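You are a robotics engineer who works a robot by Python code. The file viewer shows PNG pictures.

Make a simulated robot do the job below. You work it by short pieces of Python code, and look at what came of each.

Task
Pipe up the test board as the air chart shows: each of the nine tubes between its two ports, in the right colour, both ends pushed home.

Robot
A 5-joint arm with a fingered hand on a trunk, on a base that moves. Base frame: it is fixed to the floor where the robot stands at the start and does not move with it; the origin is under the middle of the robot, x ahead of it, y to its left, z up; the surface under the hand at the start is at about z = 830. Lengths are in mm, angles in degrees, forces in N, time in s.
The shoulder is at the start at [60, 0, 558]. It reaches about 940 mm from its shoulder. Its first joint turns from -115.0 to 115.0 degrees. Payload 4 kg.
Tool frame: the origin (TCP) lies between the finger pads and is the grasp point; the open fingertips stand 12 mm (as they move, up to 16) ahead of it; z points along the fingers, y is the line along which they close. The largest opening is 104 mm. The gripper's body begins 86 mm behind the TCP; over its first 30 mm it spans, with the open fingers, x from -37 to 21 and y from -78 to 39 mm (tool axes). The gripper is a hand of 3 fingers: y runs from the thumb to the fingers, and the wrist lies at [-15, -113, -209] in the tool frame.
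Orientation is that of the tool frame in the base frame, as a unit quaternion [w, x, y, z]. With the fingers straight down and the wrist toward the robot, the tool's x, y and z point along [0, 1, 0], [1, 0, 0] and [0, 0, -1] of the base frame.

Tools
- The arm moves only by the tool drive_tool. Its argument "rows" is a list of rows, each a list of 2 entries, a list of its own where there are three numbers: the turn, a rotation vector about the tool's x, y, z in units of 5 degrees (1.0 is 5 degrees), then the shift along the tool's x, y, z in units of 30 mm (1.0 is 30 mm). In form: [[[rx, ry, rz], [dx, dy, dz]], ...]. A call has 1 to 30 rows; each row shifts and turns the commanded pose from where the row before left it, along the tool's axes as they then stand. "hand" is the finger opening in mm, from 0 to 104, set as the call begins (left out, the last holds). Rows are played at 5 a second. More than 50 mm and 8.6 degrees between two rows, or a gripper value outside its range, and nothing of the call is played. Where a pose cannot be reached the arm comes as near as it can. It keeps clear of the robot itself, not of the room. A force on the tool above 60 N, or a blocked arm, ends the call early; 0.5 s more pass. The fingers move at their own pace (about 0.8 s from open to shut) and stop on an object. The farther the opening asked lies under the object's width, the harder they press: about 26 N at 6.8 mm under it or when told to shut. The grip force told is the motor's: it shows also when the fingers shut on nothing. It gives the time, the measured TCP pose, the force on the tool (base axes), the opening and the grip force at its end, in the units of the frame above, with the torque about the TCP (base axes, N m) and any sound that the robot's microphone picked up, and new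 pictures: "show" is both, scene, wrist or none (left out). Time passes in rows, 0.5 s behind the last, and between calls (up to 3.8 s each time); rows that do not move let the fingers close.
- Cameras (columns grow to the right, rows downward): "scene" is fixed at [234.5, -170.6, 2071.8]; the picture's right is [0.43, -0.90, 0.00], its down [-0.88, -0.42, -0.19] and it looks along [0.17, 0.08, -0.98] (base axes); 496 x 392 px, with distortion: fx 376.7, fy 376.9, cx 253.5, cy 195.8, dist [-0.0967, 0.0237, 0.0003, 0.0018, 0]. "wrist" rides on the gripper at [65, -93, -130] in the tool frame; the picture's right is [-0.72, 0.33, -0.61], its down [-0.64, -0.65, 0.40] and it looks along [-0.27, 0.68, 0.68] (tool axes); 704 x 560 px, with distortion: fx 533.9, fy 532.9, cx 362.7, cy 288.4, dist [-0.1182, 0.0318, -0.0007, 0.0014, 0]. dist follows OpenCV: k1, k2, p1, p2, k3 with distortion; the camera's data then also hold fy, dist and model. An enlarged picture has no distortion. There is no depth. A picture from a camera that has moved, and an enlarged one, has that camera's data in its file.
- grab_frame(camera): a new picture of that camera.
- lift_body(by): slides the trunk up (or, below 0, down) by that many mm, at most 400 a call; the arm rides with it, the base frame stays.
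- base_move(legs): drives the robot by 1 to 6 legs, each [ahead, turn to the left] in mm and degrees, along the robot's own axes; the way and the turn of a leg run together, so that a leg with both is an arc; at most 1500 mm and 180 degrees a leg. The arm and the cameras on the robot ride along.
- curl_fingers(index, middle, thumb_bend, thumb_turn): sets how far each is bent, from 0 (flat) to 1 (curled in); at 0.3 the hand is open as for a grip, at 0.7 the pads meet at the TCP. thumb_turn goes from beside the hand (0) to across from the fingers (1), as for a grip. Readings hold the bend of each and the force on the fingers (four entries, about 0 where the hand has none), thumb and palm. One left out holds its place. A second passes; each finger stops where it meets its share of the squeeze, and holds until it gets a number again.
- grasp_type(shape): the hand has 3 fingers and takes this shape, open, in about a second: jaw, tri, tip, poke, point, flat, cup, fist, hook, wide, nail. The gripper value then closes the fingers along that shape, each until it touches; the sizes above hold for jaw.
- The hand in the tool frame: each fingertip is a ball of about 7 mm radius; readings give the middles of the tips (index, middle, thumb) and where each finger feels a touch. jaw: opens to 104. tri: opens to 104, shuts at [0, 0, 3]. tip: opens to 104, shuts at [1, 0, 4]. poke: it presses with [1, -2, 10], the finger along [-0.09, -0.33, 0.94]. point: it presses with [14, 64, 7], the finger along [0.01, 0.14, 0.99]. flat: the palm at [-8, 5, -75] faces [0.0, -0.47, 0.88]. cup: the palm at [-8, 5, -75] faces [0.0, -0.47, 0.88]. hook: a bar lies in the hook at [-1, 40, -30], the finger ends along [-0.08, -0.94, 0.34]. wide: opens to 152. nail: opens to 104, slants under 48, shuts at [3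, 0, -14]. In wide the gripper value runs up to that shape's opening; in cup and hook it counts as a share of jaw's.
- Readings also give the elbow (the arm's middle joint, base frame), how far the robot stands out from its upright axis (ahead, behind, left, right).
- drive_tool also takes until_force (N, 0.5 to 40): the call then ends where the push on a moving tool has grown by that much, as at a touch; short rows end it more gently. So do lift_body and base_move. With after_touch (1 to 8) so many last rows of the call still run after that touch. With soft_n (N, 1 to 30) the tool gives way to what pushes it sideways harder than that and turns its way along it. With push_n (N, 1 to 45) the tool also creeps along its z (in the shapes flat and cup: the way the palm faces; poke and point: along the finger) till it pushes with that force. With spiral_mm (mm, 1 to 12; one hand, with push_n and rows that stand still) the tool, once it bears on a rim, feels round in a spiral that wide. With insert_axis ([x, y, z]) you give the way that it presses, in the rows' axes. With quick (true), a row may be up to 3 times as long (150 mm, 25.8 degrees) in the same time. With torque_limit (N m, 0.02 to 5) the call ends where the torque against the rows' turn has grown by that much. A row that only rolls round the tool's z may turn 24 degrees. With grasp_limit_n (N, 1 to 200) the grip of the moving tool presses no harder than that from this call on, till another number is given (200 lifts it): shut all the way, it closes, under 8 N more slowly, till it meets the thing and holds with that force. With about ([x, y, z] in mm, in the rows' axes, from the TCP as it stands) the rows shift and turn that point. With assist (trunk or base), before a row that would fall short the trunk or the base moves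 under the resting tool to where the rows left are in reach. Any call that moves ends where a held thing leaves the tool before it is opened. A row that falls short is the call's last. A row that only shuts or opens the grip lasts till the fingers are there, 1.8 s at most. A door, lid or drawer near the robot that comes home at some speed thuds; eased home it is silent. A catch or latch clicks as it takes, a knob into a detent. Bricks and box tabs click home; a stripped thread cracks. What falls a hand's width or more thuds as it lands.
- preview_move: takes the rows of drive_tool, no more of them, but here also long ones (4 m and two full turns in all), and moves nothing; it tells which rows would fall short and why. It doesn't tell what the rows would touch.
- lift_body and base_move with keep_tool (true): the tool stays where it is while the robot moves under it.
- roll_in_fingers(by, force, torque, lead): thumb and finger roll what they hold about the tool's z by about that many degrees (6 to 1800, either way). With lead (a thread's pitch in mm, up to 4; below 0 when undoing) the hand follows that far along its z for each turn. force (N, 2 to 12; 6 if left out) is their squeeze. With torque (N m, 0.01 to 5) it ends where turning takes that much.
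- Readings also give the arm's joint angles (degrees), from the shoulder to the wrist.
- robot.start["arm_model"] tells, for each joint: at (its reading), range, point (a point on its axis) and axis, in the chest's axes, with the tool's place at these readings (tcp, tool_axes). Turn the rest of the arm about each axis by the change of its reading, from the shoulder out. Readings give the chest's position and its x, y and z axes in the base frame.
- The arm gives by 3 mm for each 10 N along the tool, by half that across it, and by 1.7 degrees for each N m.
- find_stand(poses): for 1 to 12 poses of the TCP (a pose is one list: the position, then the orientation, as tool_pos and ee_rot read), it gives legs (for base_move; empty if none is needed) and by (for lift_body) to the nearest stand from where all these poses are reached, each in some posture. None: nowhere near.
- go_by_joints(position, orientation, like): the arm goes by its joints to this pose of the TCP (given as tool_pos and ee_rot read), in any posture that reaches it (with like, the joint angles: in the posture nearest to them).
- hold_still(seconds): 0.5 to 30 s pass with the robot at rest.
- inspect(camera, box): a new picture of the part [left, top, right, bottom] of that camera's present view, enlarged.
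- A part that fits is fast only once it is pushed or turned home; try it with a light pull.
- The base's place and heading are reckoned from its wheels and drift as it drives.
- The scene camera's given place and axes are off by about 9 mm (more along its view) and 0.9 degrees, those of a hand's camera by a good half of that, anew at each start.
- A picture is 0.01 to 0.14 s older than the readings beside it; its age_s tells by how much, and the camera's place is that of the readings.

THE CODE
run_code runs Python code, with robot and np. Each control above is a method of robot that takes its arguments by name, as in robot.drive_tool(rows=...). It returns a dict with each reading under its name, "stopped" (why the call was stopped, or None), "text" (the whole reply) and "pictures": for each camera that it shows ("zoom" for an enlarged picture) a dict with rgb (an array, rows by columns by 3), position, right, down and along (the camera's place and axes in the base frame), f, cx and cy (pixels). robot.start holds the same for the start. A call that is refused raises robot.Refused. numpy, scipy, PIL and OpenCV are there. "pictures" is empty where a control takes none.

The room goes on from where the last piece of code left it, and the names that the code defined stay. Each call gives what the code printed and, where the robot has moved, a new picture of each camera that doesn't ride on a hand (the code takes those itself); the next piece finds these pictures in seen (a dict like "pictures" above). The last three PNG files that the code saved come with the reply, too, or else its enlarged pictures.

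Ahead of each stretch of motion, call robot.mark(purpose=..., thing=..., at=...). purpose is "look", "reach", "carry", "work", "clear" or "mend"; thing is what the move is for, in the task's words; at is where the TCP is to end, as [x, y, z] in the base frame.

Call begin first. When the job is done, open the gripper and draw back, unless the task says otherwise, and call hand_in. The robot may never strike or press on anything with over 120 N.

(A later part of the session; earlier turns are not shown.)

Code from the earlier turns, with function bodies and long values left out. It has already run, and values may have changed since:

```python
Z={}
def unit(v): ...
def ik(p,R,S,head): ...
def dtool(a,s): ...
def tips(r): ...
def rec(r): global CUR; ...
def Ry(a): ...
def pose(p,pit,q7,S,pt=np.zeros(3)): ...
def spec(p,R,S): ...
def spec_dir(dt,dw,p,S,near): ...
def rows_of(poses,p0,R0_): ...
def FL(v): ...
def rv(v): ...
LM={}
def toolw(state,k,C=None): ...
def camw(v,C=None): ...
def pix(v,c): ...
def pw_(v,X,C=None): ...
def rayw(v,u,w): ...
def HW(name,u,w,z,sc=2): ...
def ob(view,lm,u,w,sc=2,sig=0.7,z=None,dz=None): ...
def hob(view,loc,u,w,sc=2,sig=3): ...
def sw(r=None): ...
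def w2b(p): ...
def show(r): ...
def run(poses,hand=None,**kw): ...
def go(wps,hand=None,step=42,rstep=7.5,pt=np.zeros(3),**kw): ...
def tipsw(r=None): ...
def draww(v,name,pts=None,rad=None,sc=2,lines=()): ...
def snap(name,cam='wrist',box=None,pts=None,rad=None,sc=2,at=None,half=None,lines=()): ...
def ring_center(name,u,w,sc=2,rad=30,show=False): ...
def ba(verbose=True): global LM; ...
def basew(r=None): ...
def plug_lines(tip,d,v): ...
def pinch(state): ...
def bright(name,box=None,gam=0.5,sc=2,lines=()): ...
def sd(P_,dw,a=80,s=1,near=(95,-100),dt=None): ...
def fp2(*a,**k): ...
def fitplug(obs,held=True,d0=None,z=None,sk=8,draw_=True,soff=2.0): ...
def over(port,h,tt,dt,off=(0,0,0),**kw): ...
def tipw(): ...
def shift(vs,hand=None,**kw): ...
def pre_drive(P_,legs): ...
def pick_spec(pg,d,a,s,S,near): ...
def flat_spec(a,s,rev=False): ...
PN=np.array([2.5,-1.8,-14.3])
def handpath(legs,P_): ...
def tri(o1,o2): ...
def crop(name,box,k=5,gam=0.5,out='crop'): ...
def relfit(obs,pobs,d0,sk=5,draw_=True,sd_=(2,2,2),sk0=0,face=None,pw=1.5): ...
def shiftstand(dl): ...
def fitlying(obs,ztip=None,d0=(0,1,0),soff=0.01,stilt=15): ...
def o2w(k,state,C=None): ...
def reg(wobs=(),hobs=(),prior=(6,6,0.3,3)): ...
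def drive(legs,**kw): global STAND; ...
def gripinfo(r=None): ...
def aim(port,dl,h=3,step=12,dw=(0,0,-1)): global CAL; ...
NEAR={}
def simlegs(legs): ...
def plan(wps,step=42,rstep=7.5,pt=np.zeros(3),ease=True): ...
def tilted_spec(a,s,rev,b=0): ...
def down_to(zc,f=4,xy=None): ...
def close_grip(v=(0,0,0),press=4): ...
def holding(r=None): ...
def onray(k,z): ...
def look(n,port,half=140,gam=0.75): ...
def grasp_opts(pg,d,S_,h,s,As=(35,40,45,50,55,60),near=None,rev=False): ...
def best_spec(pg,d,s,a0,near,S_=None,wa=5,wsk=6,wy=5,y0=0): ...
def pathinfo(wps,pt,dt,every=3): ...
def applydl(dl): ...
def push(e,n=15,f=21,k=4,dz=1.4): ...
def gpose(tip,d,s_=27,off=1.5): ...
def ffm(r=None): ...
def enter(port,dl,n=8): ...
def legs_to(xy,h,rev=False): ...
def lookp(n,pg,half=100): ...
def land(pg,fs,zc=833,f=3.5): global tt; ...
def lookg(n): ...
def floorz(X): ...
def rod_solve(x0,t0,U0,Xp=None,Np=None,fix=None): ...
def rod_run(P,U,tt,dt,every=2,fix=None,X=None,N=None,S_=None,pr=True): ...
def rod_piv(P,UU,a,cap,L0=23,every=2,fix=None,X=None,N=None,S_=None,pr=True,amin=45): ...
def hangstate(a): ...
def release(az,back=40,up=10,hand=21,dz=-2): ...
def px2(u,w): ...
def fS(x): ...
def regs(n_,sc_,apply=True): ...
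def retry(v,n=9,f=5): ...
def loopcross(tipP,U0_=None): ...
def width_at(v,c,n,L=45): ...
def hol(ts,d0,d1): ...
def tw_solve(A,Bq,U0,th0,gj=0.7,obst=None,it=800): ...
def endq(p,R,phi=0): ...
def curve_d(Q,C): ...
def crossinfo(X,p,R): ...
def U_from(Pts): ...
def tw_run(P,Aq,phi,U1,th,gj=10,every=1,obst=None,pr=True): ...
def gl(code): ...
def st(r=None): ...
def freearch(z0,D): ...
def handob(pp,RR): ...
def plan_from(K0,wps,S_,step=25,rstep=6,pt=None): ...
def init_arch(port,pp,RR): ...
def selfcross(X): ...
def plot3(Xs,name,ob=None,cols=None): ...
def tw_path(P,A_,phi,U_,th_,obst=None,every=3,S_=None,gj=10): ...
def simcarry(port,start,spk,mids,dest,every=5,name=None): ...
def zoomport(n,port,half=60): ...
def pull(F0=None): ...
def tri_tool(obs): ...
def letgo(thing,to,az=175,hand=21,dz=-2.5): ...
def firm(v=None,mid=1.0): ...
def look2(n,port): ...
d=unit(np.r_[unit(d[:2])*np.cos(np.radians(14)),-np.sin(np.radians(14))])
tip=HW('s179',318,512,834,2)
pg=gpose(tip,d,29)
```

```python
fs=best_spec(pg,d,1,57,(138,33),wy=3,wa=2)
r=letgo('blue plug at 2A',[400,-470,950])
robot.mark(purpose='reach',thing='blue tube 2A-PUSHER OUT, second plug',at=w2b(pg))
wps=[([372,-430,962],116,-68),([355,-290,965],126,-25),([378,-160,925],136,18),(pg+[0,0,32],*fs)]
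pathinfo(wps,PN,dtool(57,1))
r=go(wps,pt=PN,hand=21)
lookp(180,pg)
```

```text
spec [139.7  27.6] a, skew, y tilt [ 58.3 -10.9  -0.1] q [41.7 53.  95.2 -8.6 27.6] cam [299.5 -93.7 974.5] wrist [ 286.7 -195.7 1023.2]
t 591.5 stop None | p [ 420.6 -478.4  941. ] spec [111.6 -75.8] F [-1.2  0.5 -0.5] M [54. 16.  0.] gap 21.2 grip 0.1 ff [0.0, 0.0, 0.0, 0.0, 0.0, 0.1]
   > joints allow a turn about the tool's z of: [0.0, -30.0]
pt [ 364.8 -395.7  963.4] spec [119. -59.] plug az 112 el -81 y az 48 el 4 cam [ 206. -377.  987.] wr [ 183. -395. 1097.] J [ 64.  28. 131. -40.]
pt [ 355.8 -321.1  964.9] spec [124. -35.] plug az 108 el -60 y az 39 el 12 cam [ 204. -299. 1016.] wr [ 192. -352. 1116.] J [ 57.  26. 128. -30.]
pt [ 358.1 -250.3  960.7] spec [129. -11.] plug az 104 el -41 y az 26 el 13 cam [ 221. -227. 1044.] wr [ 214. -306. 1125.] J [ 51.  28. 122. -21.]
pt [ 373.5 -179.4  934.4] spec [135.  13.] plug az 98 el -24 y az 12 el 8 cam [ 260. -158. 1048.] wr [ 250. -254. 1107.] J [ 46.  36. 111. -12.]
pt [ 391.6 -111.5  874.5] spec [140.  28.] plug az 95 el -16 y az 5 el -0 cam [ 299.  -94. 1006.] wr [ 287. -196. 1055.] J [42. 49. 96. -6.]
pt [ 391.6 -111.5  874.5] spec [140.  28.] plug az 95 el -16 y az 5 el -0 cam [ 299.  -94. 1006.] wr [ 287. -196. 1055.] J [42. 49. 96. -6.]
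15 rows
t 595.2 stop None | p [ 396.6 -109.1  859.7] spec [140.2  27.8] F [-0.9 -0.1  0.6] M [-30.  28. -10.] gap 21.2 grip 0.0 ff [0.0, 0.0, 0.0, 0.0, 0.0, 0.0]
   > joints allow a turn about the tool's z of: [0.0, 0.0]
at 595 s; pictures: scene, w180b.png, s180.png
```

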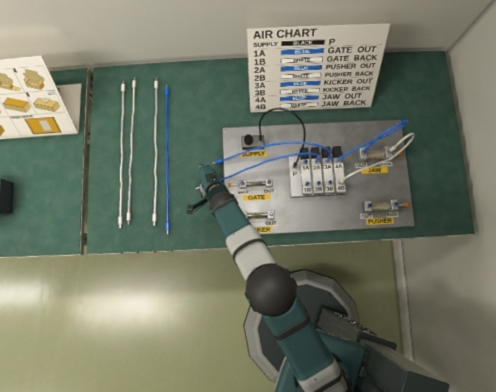

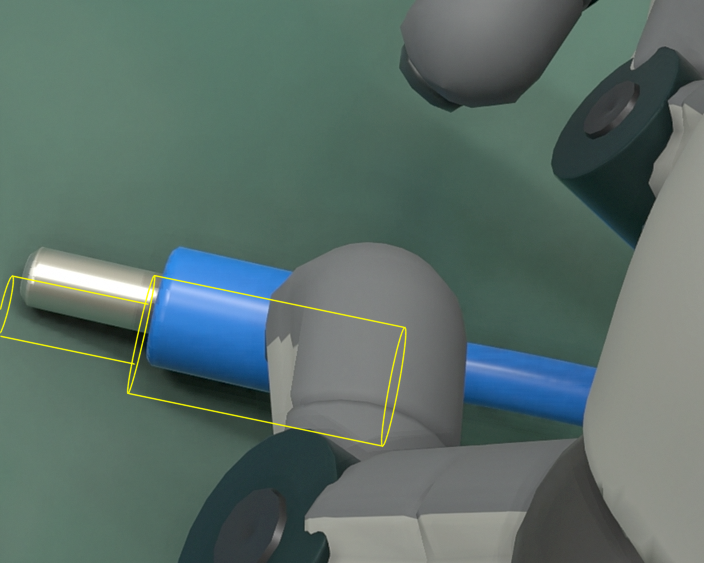

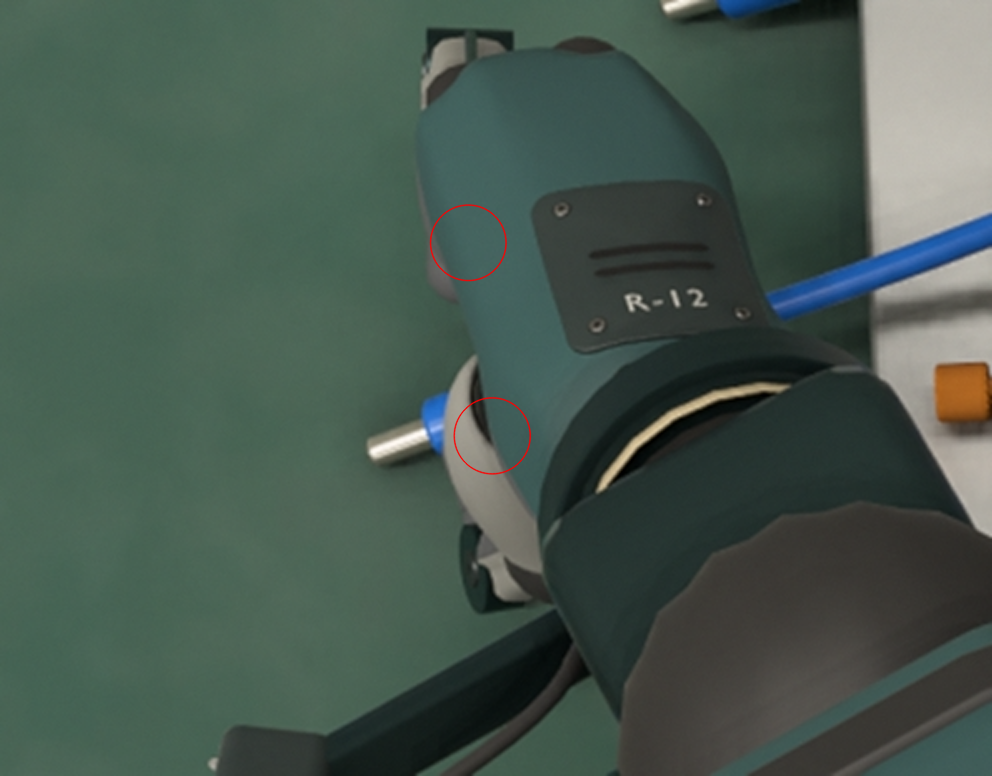

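```python
regs('s180',{0:(561,209),1:(704,200),2:(597,325),3:(742,313)},apply=False)
tip2,d2=fitlying([('s180',0,369,452,2),('s179',14,366,495,2),('s179',40,463,456,2),('w180',0,30,277,1),('w180',14,165,307,1)],ztip=831,d0=d,soff=2.5)
reg([('w180',tip2,30,277,1),('w180',tip2-14*d2,165,307,1)],prior=(4,4,0.01,1.2))
bright('w180',sc=1,gam=0.8,lines=plug_lines(tip2,d2,Z['w180'])+[[tip2-40*d2,tip2-65*d2]])
```

```text
screws: hand shift [-5.9  1.9] res [-0.7  0.8 -1.1 -0.5  0.5  0.   1.2 -0.3]
cost 2.5 tip [383.6 -84.5 834.2] az 106.1 elev -11.7 centre [ 391.  -109.9  839.7] woff [ 3.2 -0.9  2.2]
reg: hand moved by [-4.2  0.8 -0.2] stand [-18.    4.6  -0.5   0.6] res [-0.   0.1 -0.1  0.1]
at 595 s; pictures: w180b.png
```

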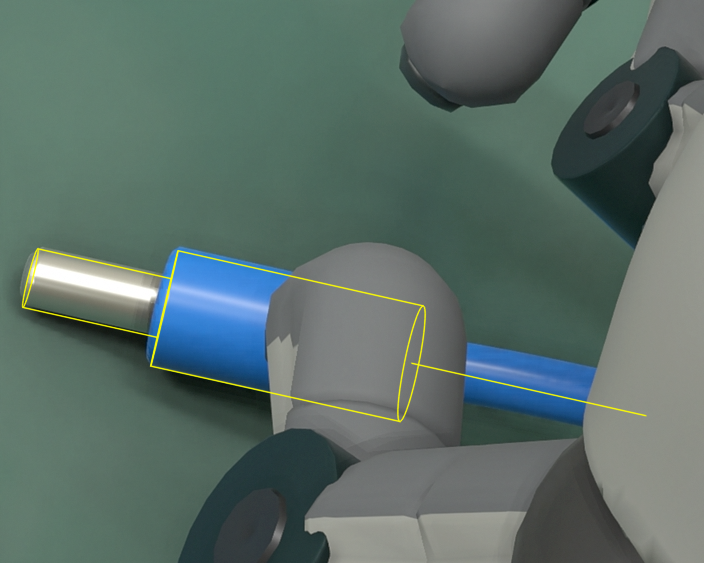

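```python
tip,d=tip2,d2; pg=gpose(tip,d,29.5,0)+[-1.3,0,0]; tt=PN.copy()
def land2(pg,fs,hand=18,extra=1.3):
    global tt
    tt=PN.copy(); g=tipw()
    r=go([([pg[0],pg[1],(g[2]+847)/2],*fs),([pg[0],pg[1],847],*fs)],pt=PN,step=12,hand=hand)
    r=down_to(832,f=4,xy=pg); print(tipsw()[[0,2]],tipw()); return r
r=land2(pg,fs); lookg(181)
```

```text
t 596.3 stop None | p [ 391.9 -110.   832.3] spec [139.7  27.5] F [-0.1 -0.   0.3] M [ 10.  18. -10.] gap 18.2 grip 0.0 ff [0.0, 0.1, 0.0, 0.1, 0.1, 0.0]
   > joints allow a turn about the tool's z of: [0.0, 0.0]
t 597.8 stop stopped in row 5: the force on the tool changed by as much as was asked; the commanded pose now lies on the row's line, as far along as the tool got | p [ 391.4 -110.9  823.7] spec [139.7  27.5] F [-0.  -0.2  1.4] M [ -6. -31. -10.] gap 17.6 grip 0.0 ff [0.1, 0.0, 0.1, 0.0, 1.1, 0.1]
   > touch: [-, -, [-1.8, -16.2, -7.2]]
   > joints allow a turn about the tool's z of: [0.0, 0.0]
   > stopped in row 5: the force on the tool changed by as much as was asked; the commanded pose now lies on the row's line, as far along as the tool got
[[ 408.1 -110.9  838. ]
 [ 374.1 -114.9  838.8]] [ 389.8 -113.   838.1]
at 598 s; pictures: scene, w181b.png, s181.png
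```

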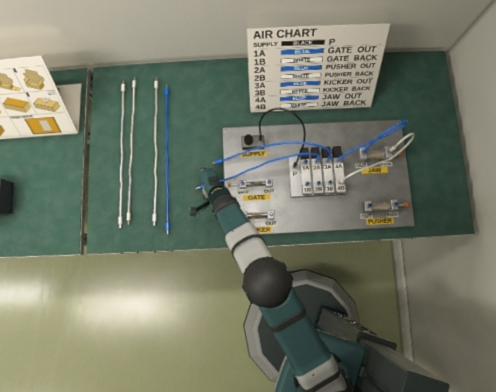

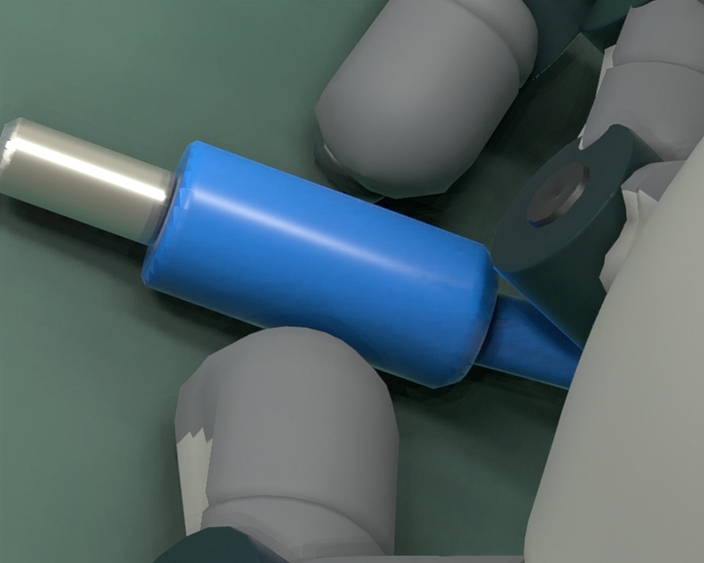

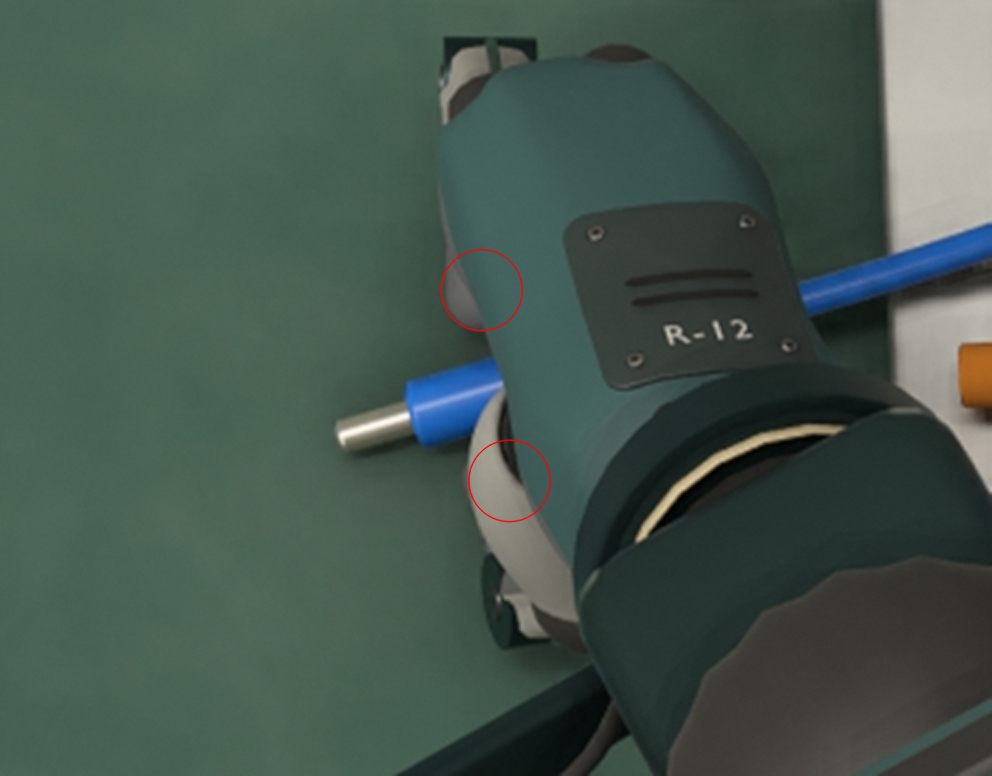

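```python
r=shift([[0,0,-1.2],[0,0,-2.2]]); r=firm(); lookg(182)
```

```text
t 598.6 stop None | p [ 391.2 -110.6  823.3] spec [139.6  27.5] F [0.1 0.4 3.4] M [-48.  37.  10.] gap 18.4 grip 0.1 ff [0.7, 0.0, 0.1, 0.1, 2.9, 0.0]
   > touch: [[-2.7, 18.8, -8.4], -, [-1.7, -19.0, -7.9]]
   > joints allow a turn about the tool's z of: [0.0, 0.0]
599.3 gap 10.4 grip 23.0 ff 2.2 1.9 balls 23.6 touch-centre [-2.1  0.5  3.3]
599.9 gap 6.6 grip 12.8 ff 14.4 13.7 balls 20.2 touch-centre [-0.6  0.1 -0.1]
NOT FIRM
at 600 s; pictures: scene, w182b.png, s182.png
```

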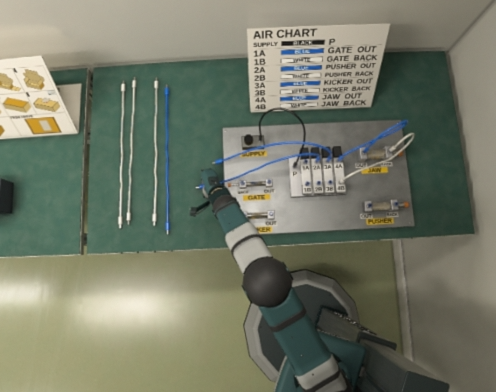

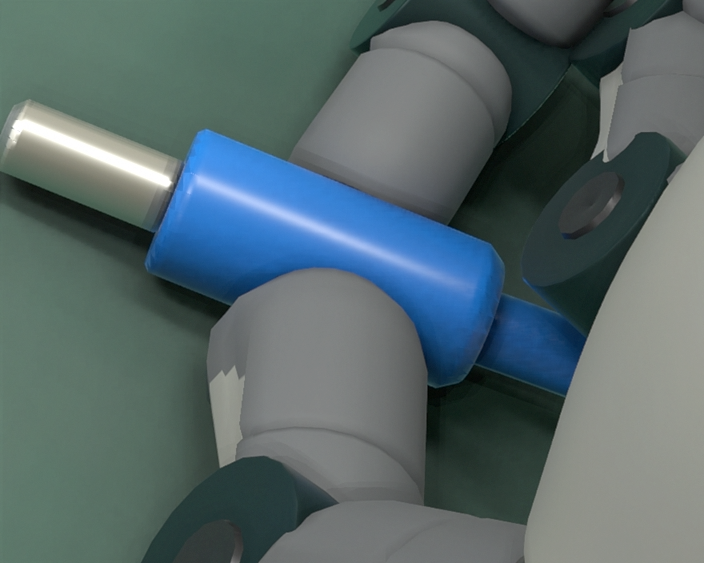

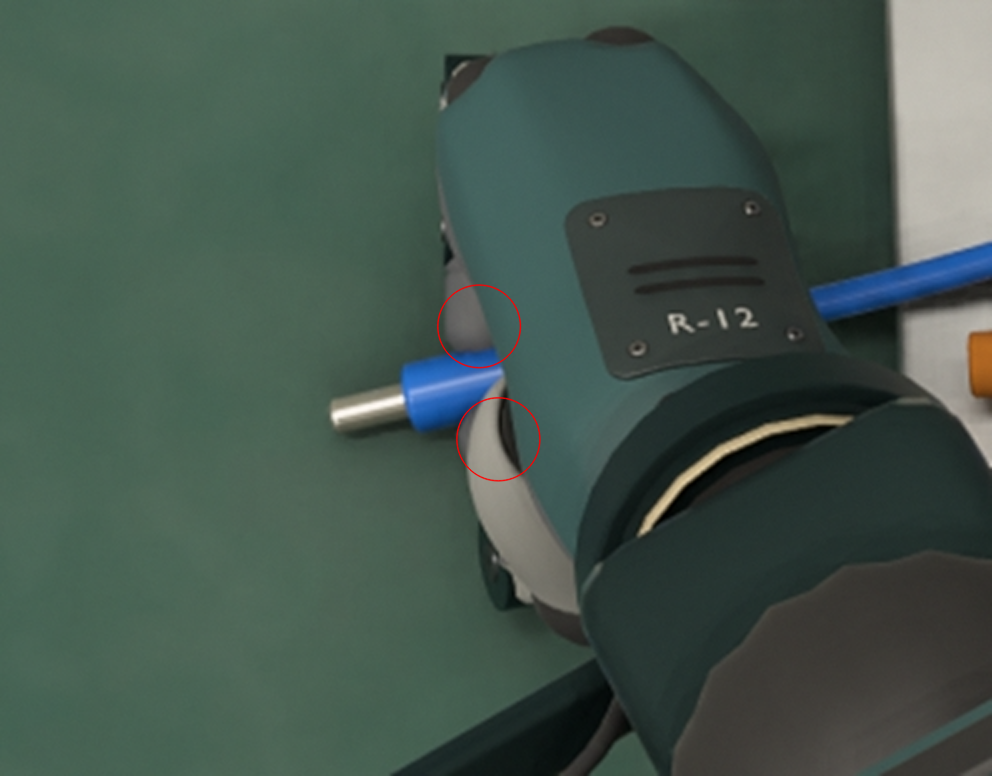

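```python
r=shift([[0,0,0],[0,0,0]],hand=13); gripinfo(); r=firm(); lookg(183)
```

```text
t 601.0 stop None | p [ 391.6 -110.7  822.4] spec [139.6  27.5] F [ 0.8 -0.1  1.8] M [-35.  19.  20.] gap 12.7 grip 0.0 ff [0.7, 0.0, 0.0, 0.1, 1.4, 0.0]
   > touch: [[-2.2, 12.7, -9.4], -, [-1.6, -17.0, -9.0]]
   > joints allow a turn about the tool's z of: [0.0, 0.0]
601.0 gap 12.7 grip 0.0 ff 0.7 1.4 balls 26.5 touch-centre [-4.9 -0.4  5.7]
601.7 gap 7.2 grip 25.8 ff 14.0 13.6 balls 21.2 touch-centre [-0.6  1.7  0.6]
602.3 gap 6.3 grip 26.1 ff 26.0 23.8 balls 20.1 touch-centre [-0.2  1.2  0.1]
603.2 gap 4.9 grip 25.3 ff 26.1 23.8 balls 20.1 touch-centre [-0.4  1.   0.5]
at 603 s; pictures: scene, w183b.png, s183.png
```

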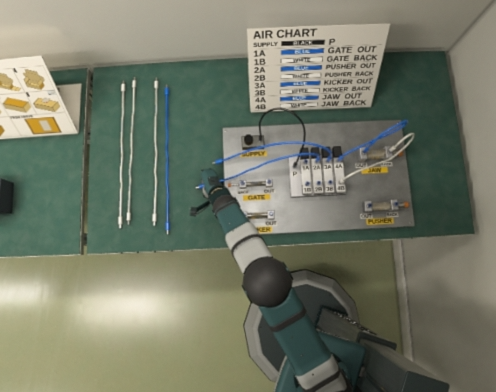

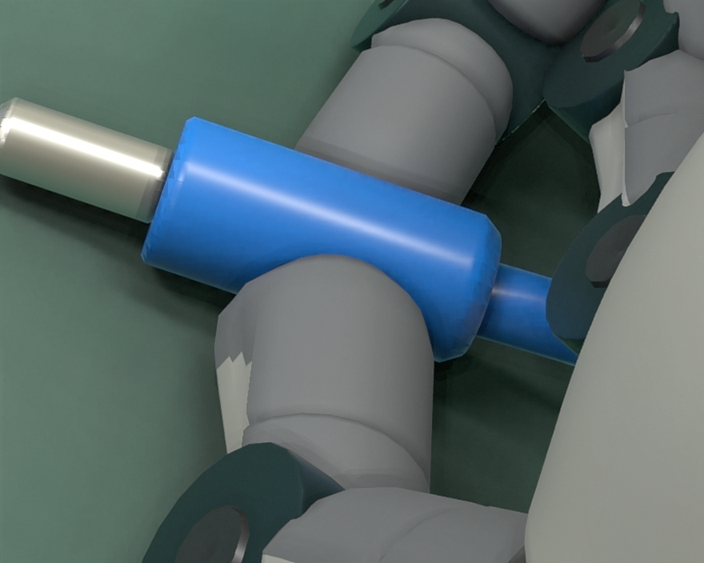

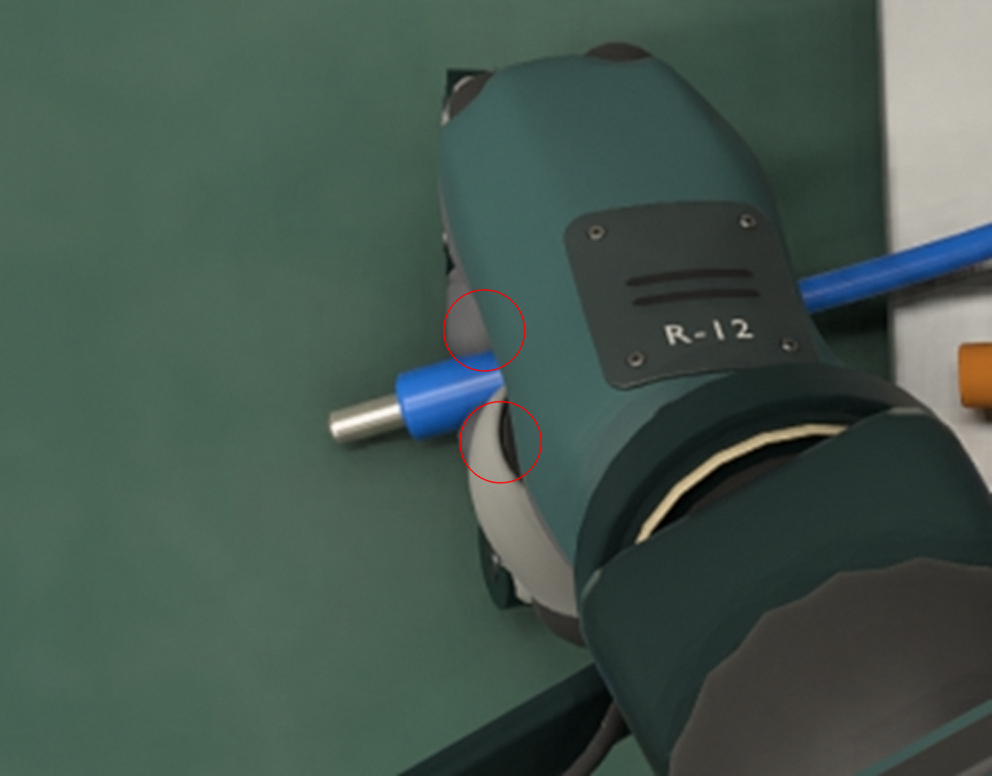

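```python
p,R,S,hd=sw(); SM=S.copy(); A0=62; dt=dtool(A0,1); tt=pinch(CUR)+30*dt; t_=tipw(); print(t_,R@dt)
A_,ph_,U_,X_=init_arch('A2',p,R)
w_=sd(LM['PO']+[0,0,24],(0,0,-1),dt=dtool(56,1),near=(119,-66)); print(w_)
wps=[(t_+[0,-4,35],138,24),([372,-160,940],128,-10),([320,-300,960],119,-52),([283,-470,955],118,-66),([280,-590,935],117,-67),w_]
P=plan(wps,pt=tt,step=36); print(len(P),np.array([ik(*x,S,hd)[0] for x in P]).max(0))
U2,Xs,th2=tw_path(P,A_,ph_,U_,0,every=2); plot3([X_]+Xs,'sim',handob(*P[-1]))
```

```text
[389.7 -83.  831.6] [-0.1  1.  -0.2]
(array([ 290.9, -645.7,  910.5]), np.float64(116.52499313773104), np.float64(-67.90607408002218))
22 [ 91.8  51.  145.1  -8.4  25.8]
 1 [389. -94. 885.] [136.  20.] th -3 e 21 cross [ -9. 391.] My 3.2 |M| 3.3 handgap 25 self 106
 3 [ 382. -125.  922.] [132.   4.] th -8 e 24 cross [-32. 168.] My 3.2 |M| 4.2 handgap 25 self 107
 5 [ 371. -163.  941.] [128. -11.] th -14 e 27 cross [-33. 168.] My 2.9 |M| 4.9 handgap 26 self 106
 7 [ 356. -203.  951.] [124. -27.] th -18 e 29 cross [-26. 170.] My 2.3 |M| 4.3 handgap 26 self 106
 9 [ 336. -253.  958.] [121. -42.] th -12 e 30 cross [-19. 170.] My 1.2 |M| 1.9 handgap 28 self 106
11 [ 314. -322.  960.] [119. -55.] th 6 e 32 cross [-25. 168.] My 0.2 |M| 0.8 handgap 29 self 104
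13 [ 295. -392.  958.] [118. -62.] th 20 e 38 cross [-25. 167.] My 0.6 |M| 1.6 handgap 29 self 101
15 [ 283. -463.  955.] [118. -66.] th 23 e 45 cross [-41. 160.] My 1.4 |M| 1.6 handgap 28 self 96
17 [ 281. -532.  948.] [118. -67.] th 22 e 52 cross [-66. 139.] My -0.8 |M| 4.2 handgap 31 self 91
19 [ 281. -601.  932.] [117. -67.] th 22 e 59 cross [-85. 103.] My -6.4 |M| 8.0 handgap 33 self 88
21 [ 291. -646.  910.] [117. -68.] th 23 e 64 cross [81. 25.] My -10.4 |M| 10.6 handgap 33 self 83
at 603 s; pictures: sim.png
```

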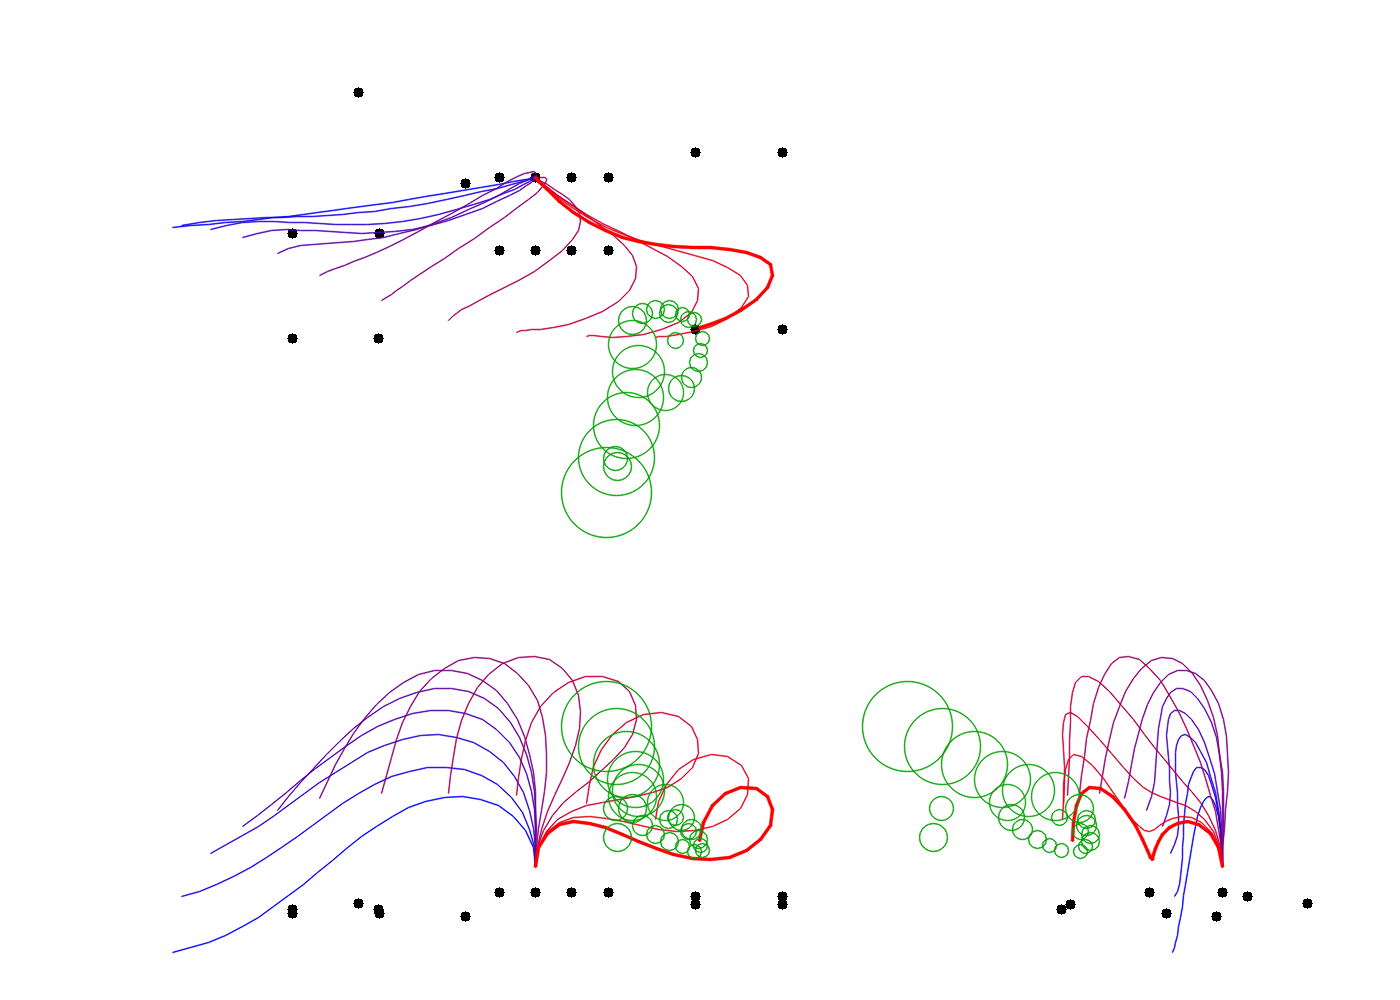

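```python
robot.mark(purpose='carry',thing='blue tube, second plug to PUSHER OUT',at=w2b(P[-1][0]))
r=run(P); gripinfo()
look(184,'PO'); snap('w185',sc=1,pts=[LM[k] for k in ('PO','PB','B4','JO','JB')])
```

```text
t 608.1 stop None | p [ 291.3 -659.3  936.2] spec [116.3 -67.9] F [-0.5  0.2 -0.2] M [ 18.  13. -10.] gap 4.7 grip 23.3 ff [22.9, 0.0, 0.1, 0.0, 23.3, 0.0]
   > touch: [[3.2, 5.3, -13.8], -, [3.0, -5.6, -15.8]]
   > joints allow a turn about the tool's z of: [0.0, 0.0]
608.1 gap 4.7 grip 23.3 ff 22.9 23.3 balls 20.1 touch-centre [-0.2  0.7 -0.1]
at 609 s; pictures: scene, w184b.png, s184.png, w185.png
```

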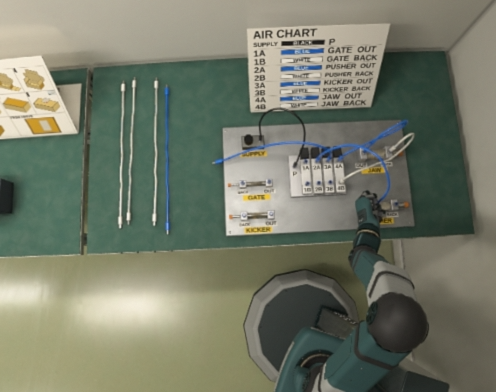

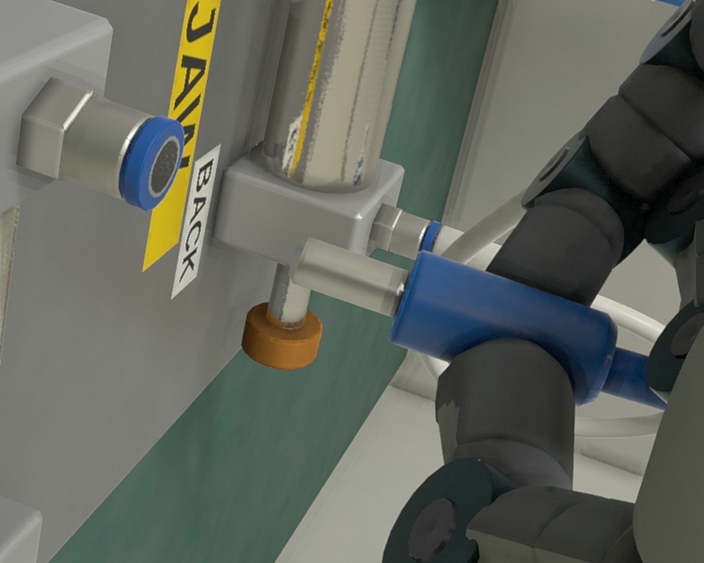

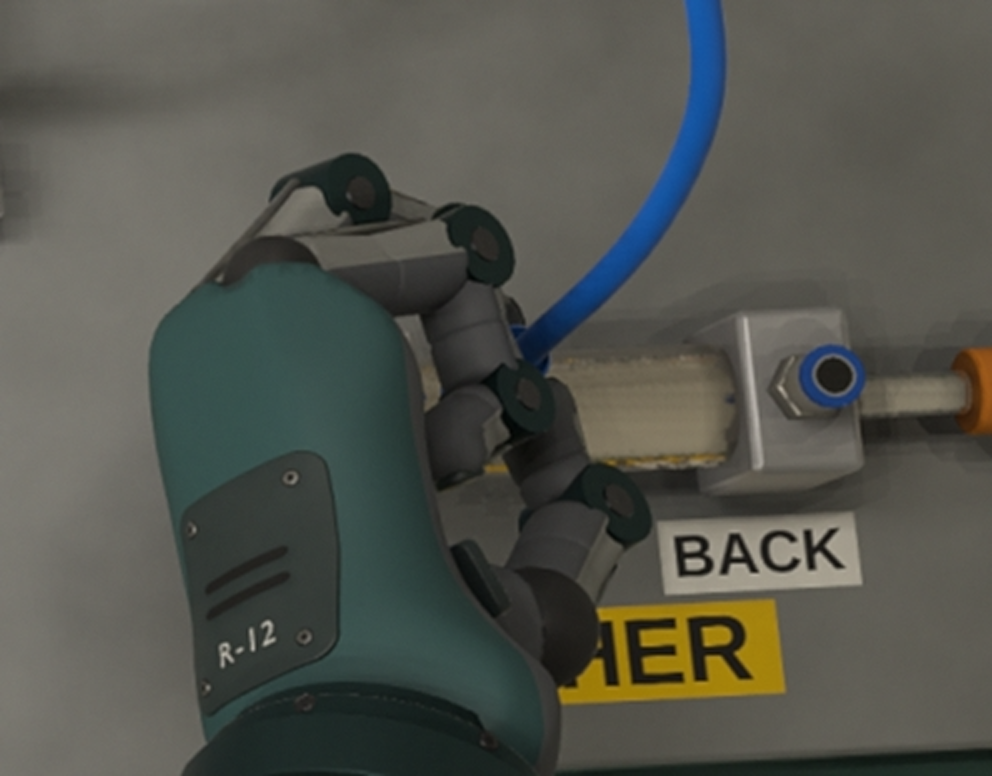

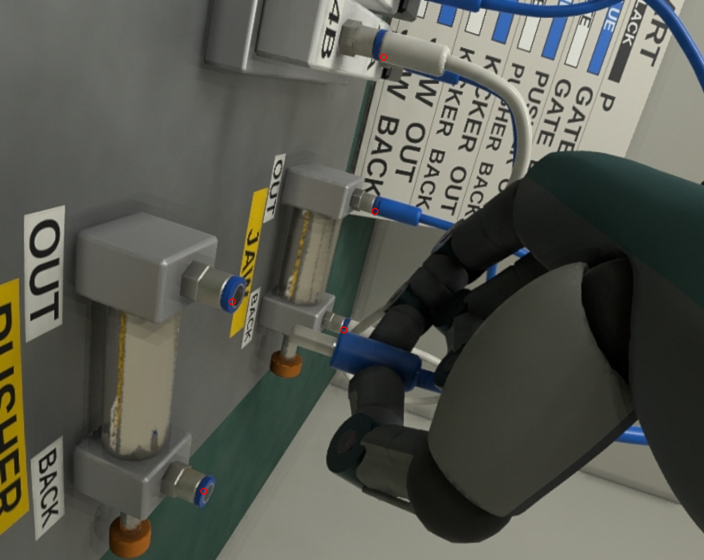

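```python
regs('s184',{0:(191,529),1:(291,478),2:(207,688),3:(305,637)},apply=False)
wob=[('w184','PO',166,167,1),('w185','PO',237,296,1),('w185','PB',206,492,1),('w185','B4',383,46,1),('w185','JO',379,205,1),('w185','JB',347,323,1)]
reg(wob,prior=(15,15,0.7,3))
regs('s184',{0:(191,529),1:(291,478),2:(207,688),3:(305,637)},apply=False)
obs=[('w184',0,300,262,1),('w184',14,407,297,1),('w184',40,598,360,1),('w184',None,470,317,1),('s184',40,522,352,2)]
tt,dt,dl=relfit(obs,[('w184','PO',166,167,1)],dtool(60,1),sd_=(1,1,1))
```

```text
screws: hand shift [ 0.6 -2.5] res [ 0.8  1.  -0.2 -0.6 -1.   0.2  0.4 -0.6]
reg: hand moved by [ 1.9 -3.4 -1.9] stand [-14.5   5.4  -1.   -1.3] res [-1.9  0.2 -0.8  0.1  0.5 -1.7  2.8  0.6 -0.3  0.   0.2  1.1]
screws: hand shift [-1.9 -0.1] res [ 1.1  1.   0.2 -0.3 -1.4 -0.1  0.1 -0.5]
fit cost 2.6 tip-port [-6.8 -2.9 22.8] sd [2.8 1.7 0.8] d [-13.   5. -99.] tilt 8.2 hand shift [-0.4 -0.3 -1. ] scale 0.991
  in tool: tip [29.2 -2.3 -0.6] a 62.1 skew -5.9 pinch from tip 29.7 axis-pinch [-0.1  0.9  0.3] face -0.9
at 609 s; pictures: w184f.png, s184f.png
```

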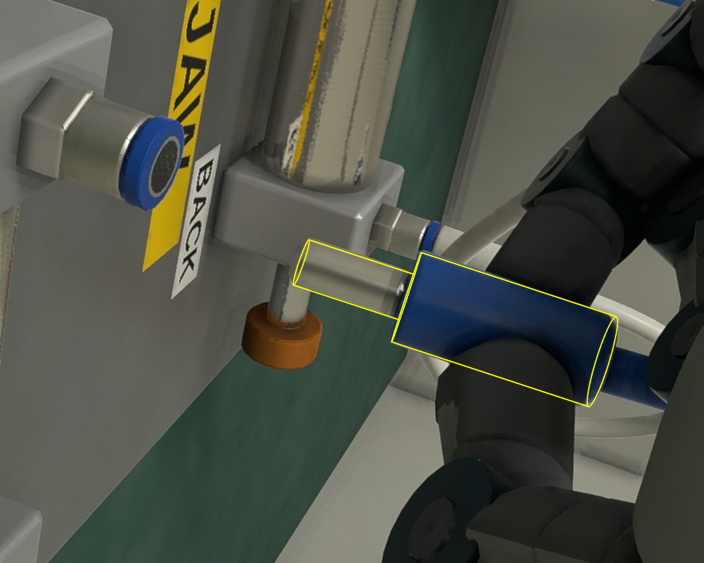

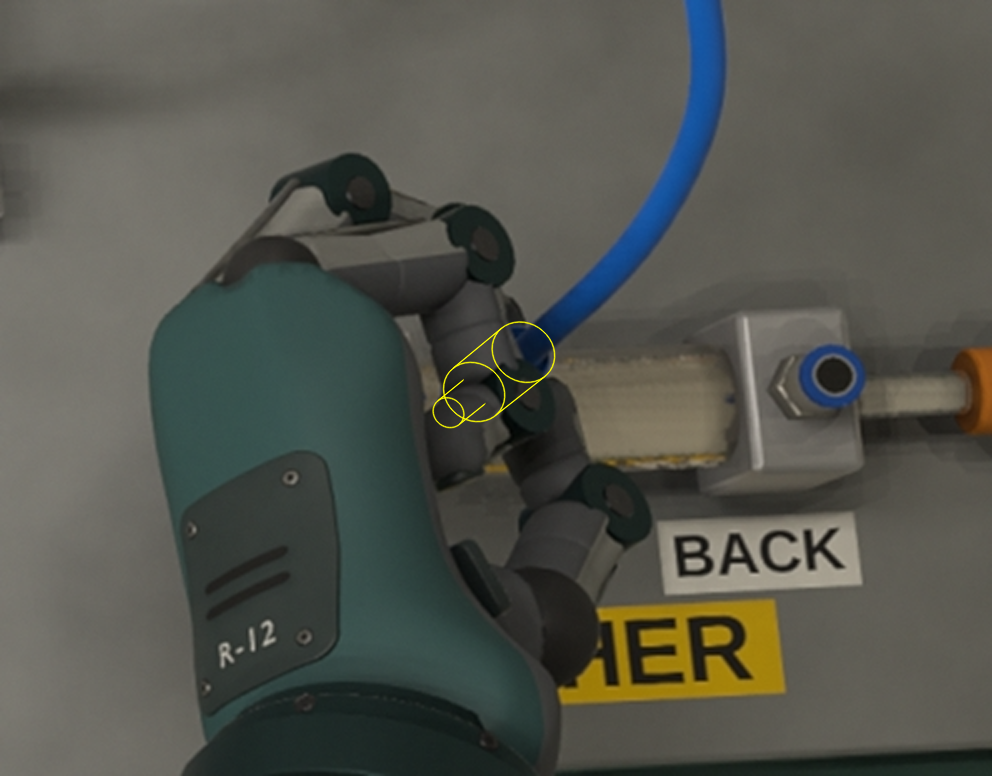

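```python
r=aim('PO',dl,4); gripinfo(); look2(186,'PO')
```

```text
t 609.6 stop None | p [ 298.3 -658.2  915.9] spec [108.1 -67.2] F [-0.3  0.4  0.4] M [-14.  -4. -20.] gap 4.7 grip 23.3 ff [23.1, 0.0, 0.1, 0.0, 23.6, 0.1]
   > touch: [[3.3, 4.5, -13.4], -, [2.8, -5.9, -15.6]]
   > joints allow a turn about the tool's z of: [0.0, 0.0]
609.6 gap 4.7 grip 23.3 ff 23.1 23.6 balls 20.1 touch-centre [-0.3  0.2  0.2]
tip-port [2.  0.7 3.9] port px [185.8 224.7]
at 610 s; pictures: scene, w186b.png, s186.png
```

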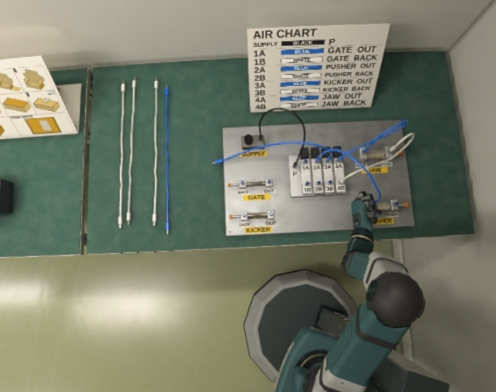

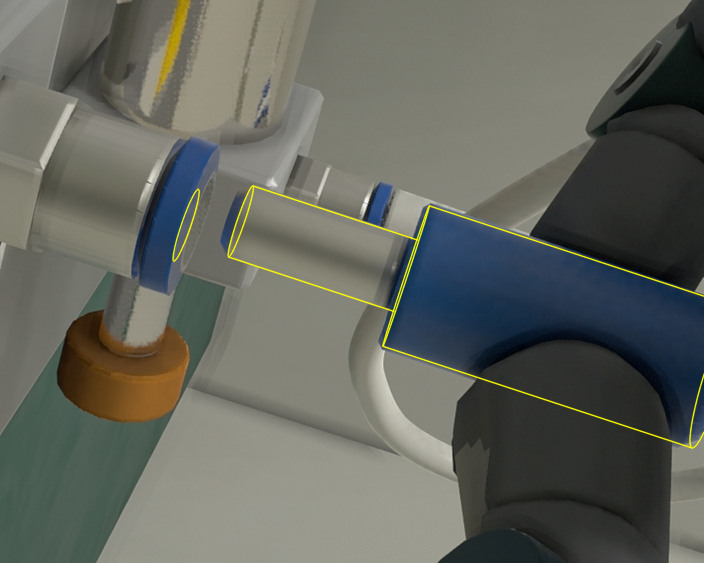

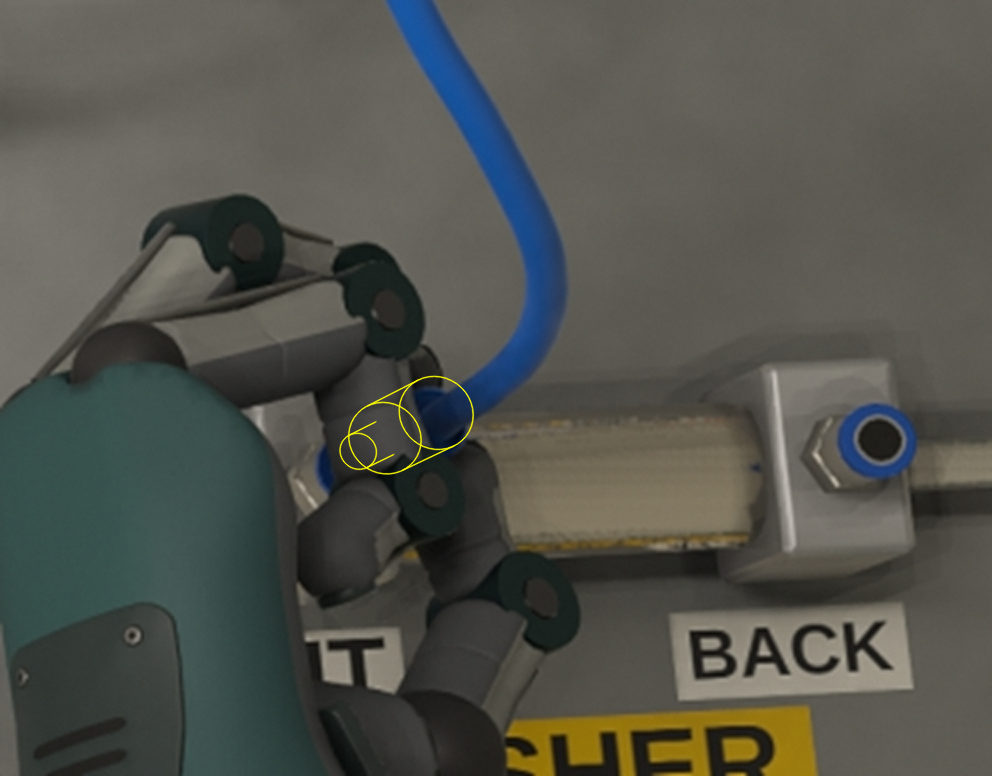

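```python
r=enter('PO',[-1.3,0.1,-0.6],n=8); zoomport(187,'PO',50)
```

```text
[-0.7 -0.8 -3.3]
t 612.4 stop stopped in row 9: the force on the tool changed by as much as was asked; the commanded pose now lies on the row's line, as far along as the tool got | p [ 296.7 -659.1  907.7] spec [108.  -67.3] F [ 0.6  0.9 -1.5] M [-41. -34.  10.] gap 4.7 grip 23.3 ff [23.6, 0.0, 0.0, 0.0, 23.8, 0.1]
   > touch: [[2.2, 4.8, -13.0], -, [3.1, -6.2, -14.8]]
   > joints allow a turn about the tool's z of: [0.0, 0.0]
   > stopped in row 9: the force on the tool changed by as much as was asked; the commanded pose now lies on the row's line, as far along as the tool got
612.4 gap 4.7 grip 23.3 ff 23.6 23.8 balls 20.1 touch-centre [-0.7  0.2  0.8]
tip [ 0.3 -0.3 -4.3] pinch [-0.8 -1.5 25.3]
at 612 s; pictures: scene, w187b.png
```

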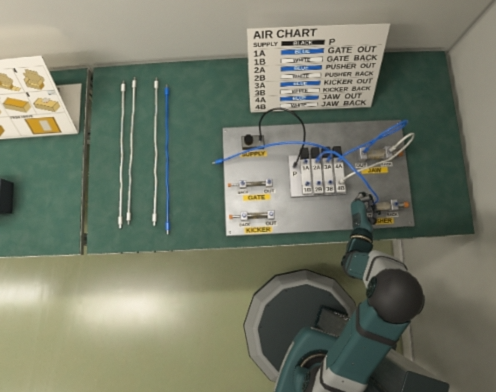

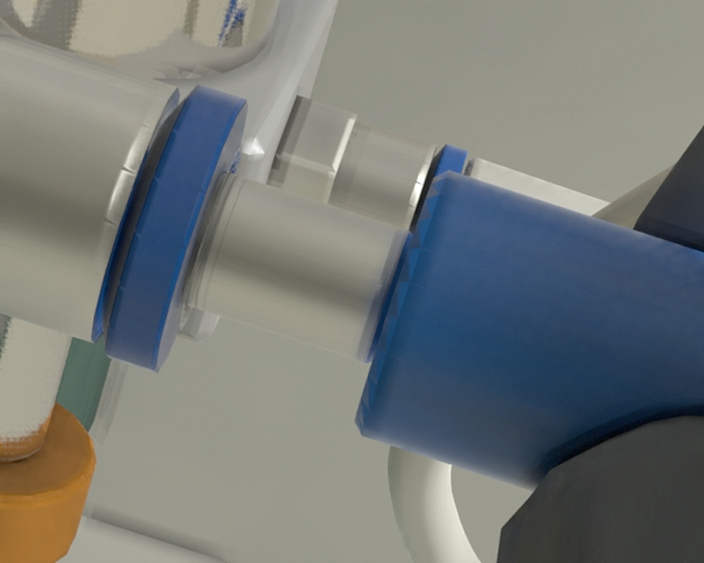

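```python
r=push([0.2,0.3],n=13); zoomport(188,'PO',60); print(tipw()-LM['PO'])
```

```text
t 615.3 stop None | p [ 296.5 -658.2  896.5] spec [107.7 -67.2] F [ 0.2  1.2 13.6] M [160. 106.  10.] gap 4.7 grip 24.4 ff [24.3, 0.1, 0.1, 0.1, 24.7, 0.1]
   > touch: [[3.4, 5.7, -14.1], -, [0.8, -6.0, -16.2]]
   > joints allow a turn about the tool's z of: [0.0, 0.0]
   > heard: snap
615.3 gap 4.7 grip 24.4 ff 24.3 24.7 balls 19.5 touch-centre [0.  0.2 0.6]
[  0.3   0.7 -15.5]
at 615 s; pictures: scene, w188b.png
```

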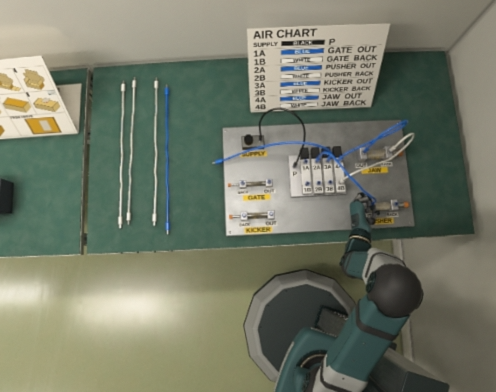

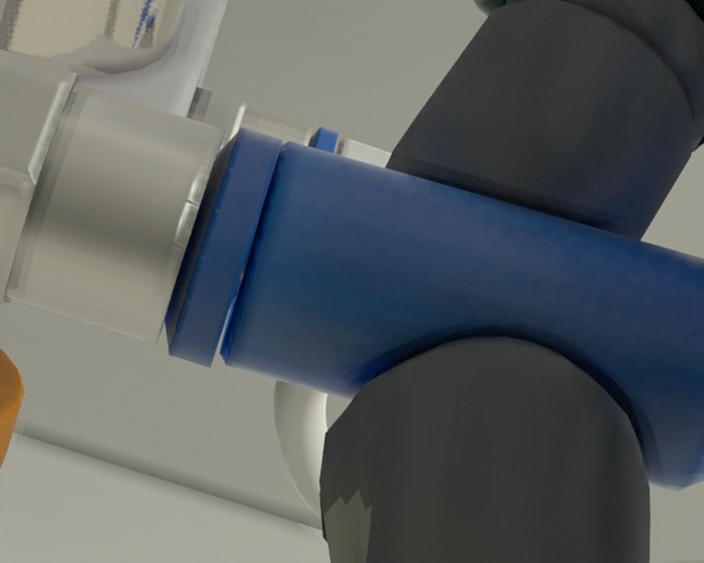

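```python
r=pull(); zoomport(189,'PO')
snap('s189','scene',box=[250,100,420,230])
snap('s190','scene',at=[280,60,838],half=32,pts=np.vstack([np.array(NEAR[k]) for k in ('b1','w4','w2','w1')]))
```

```text
t 616.3 stop None | p [ 295.9 -658.5  898.7] spec [108.  -67.5] F [-0.2 -0.1 -7.3] M [-122.  -36.    0.] gap 4.7 grip 24.1 ff [24.0, 0.1, 0.1, 0.0, 24.9, 0.0]
   > mean force: [-0.55, -1.08, -7.02]
   > touch: [[2.7, 5.2, -14.1], -, [2.8, -6.0, -15.1]]
   > joints allow a turn about the tool's z of: [0.0, 0.0]
at 616 s; pictures: scene, w189b.png, s189.png, s190.png
```

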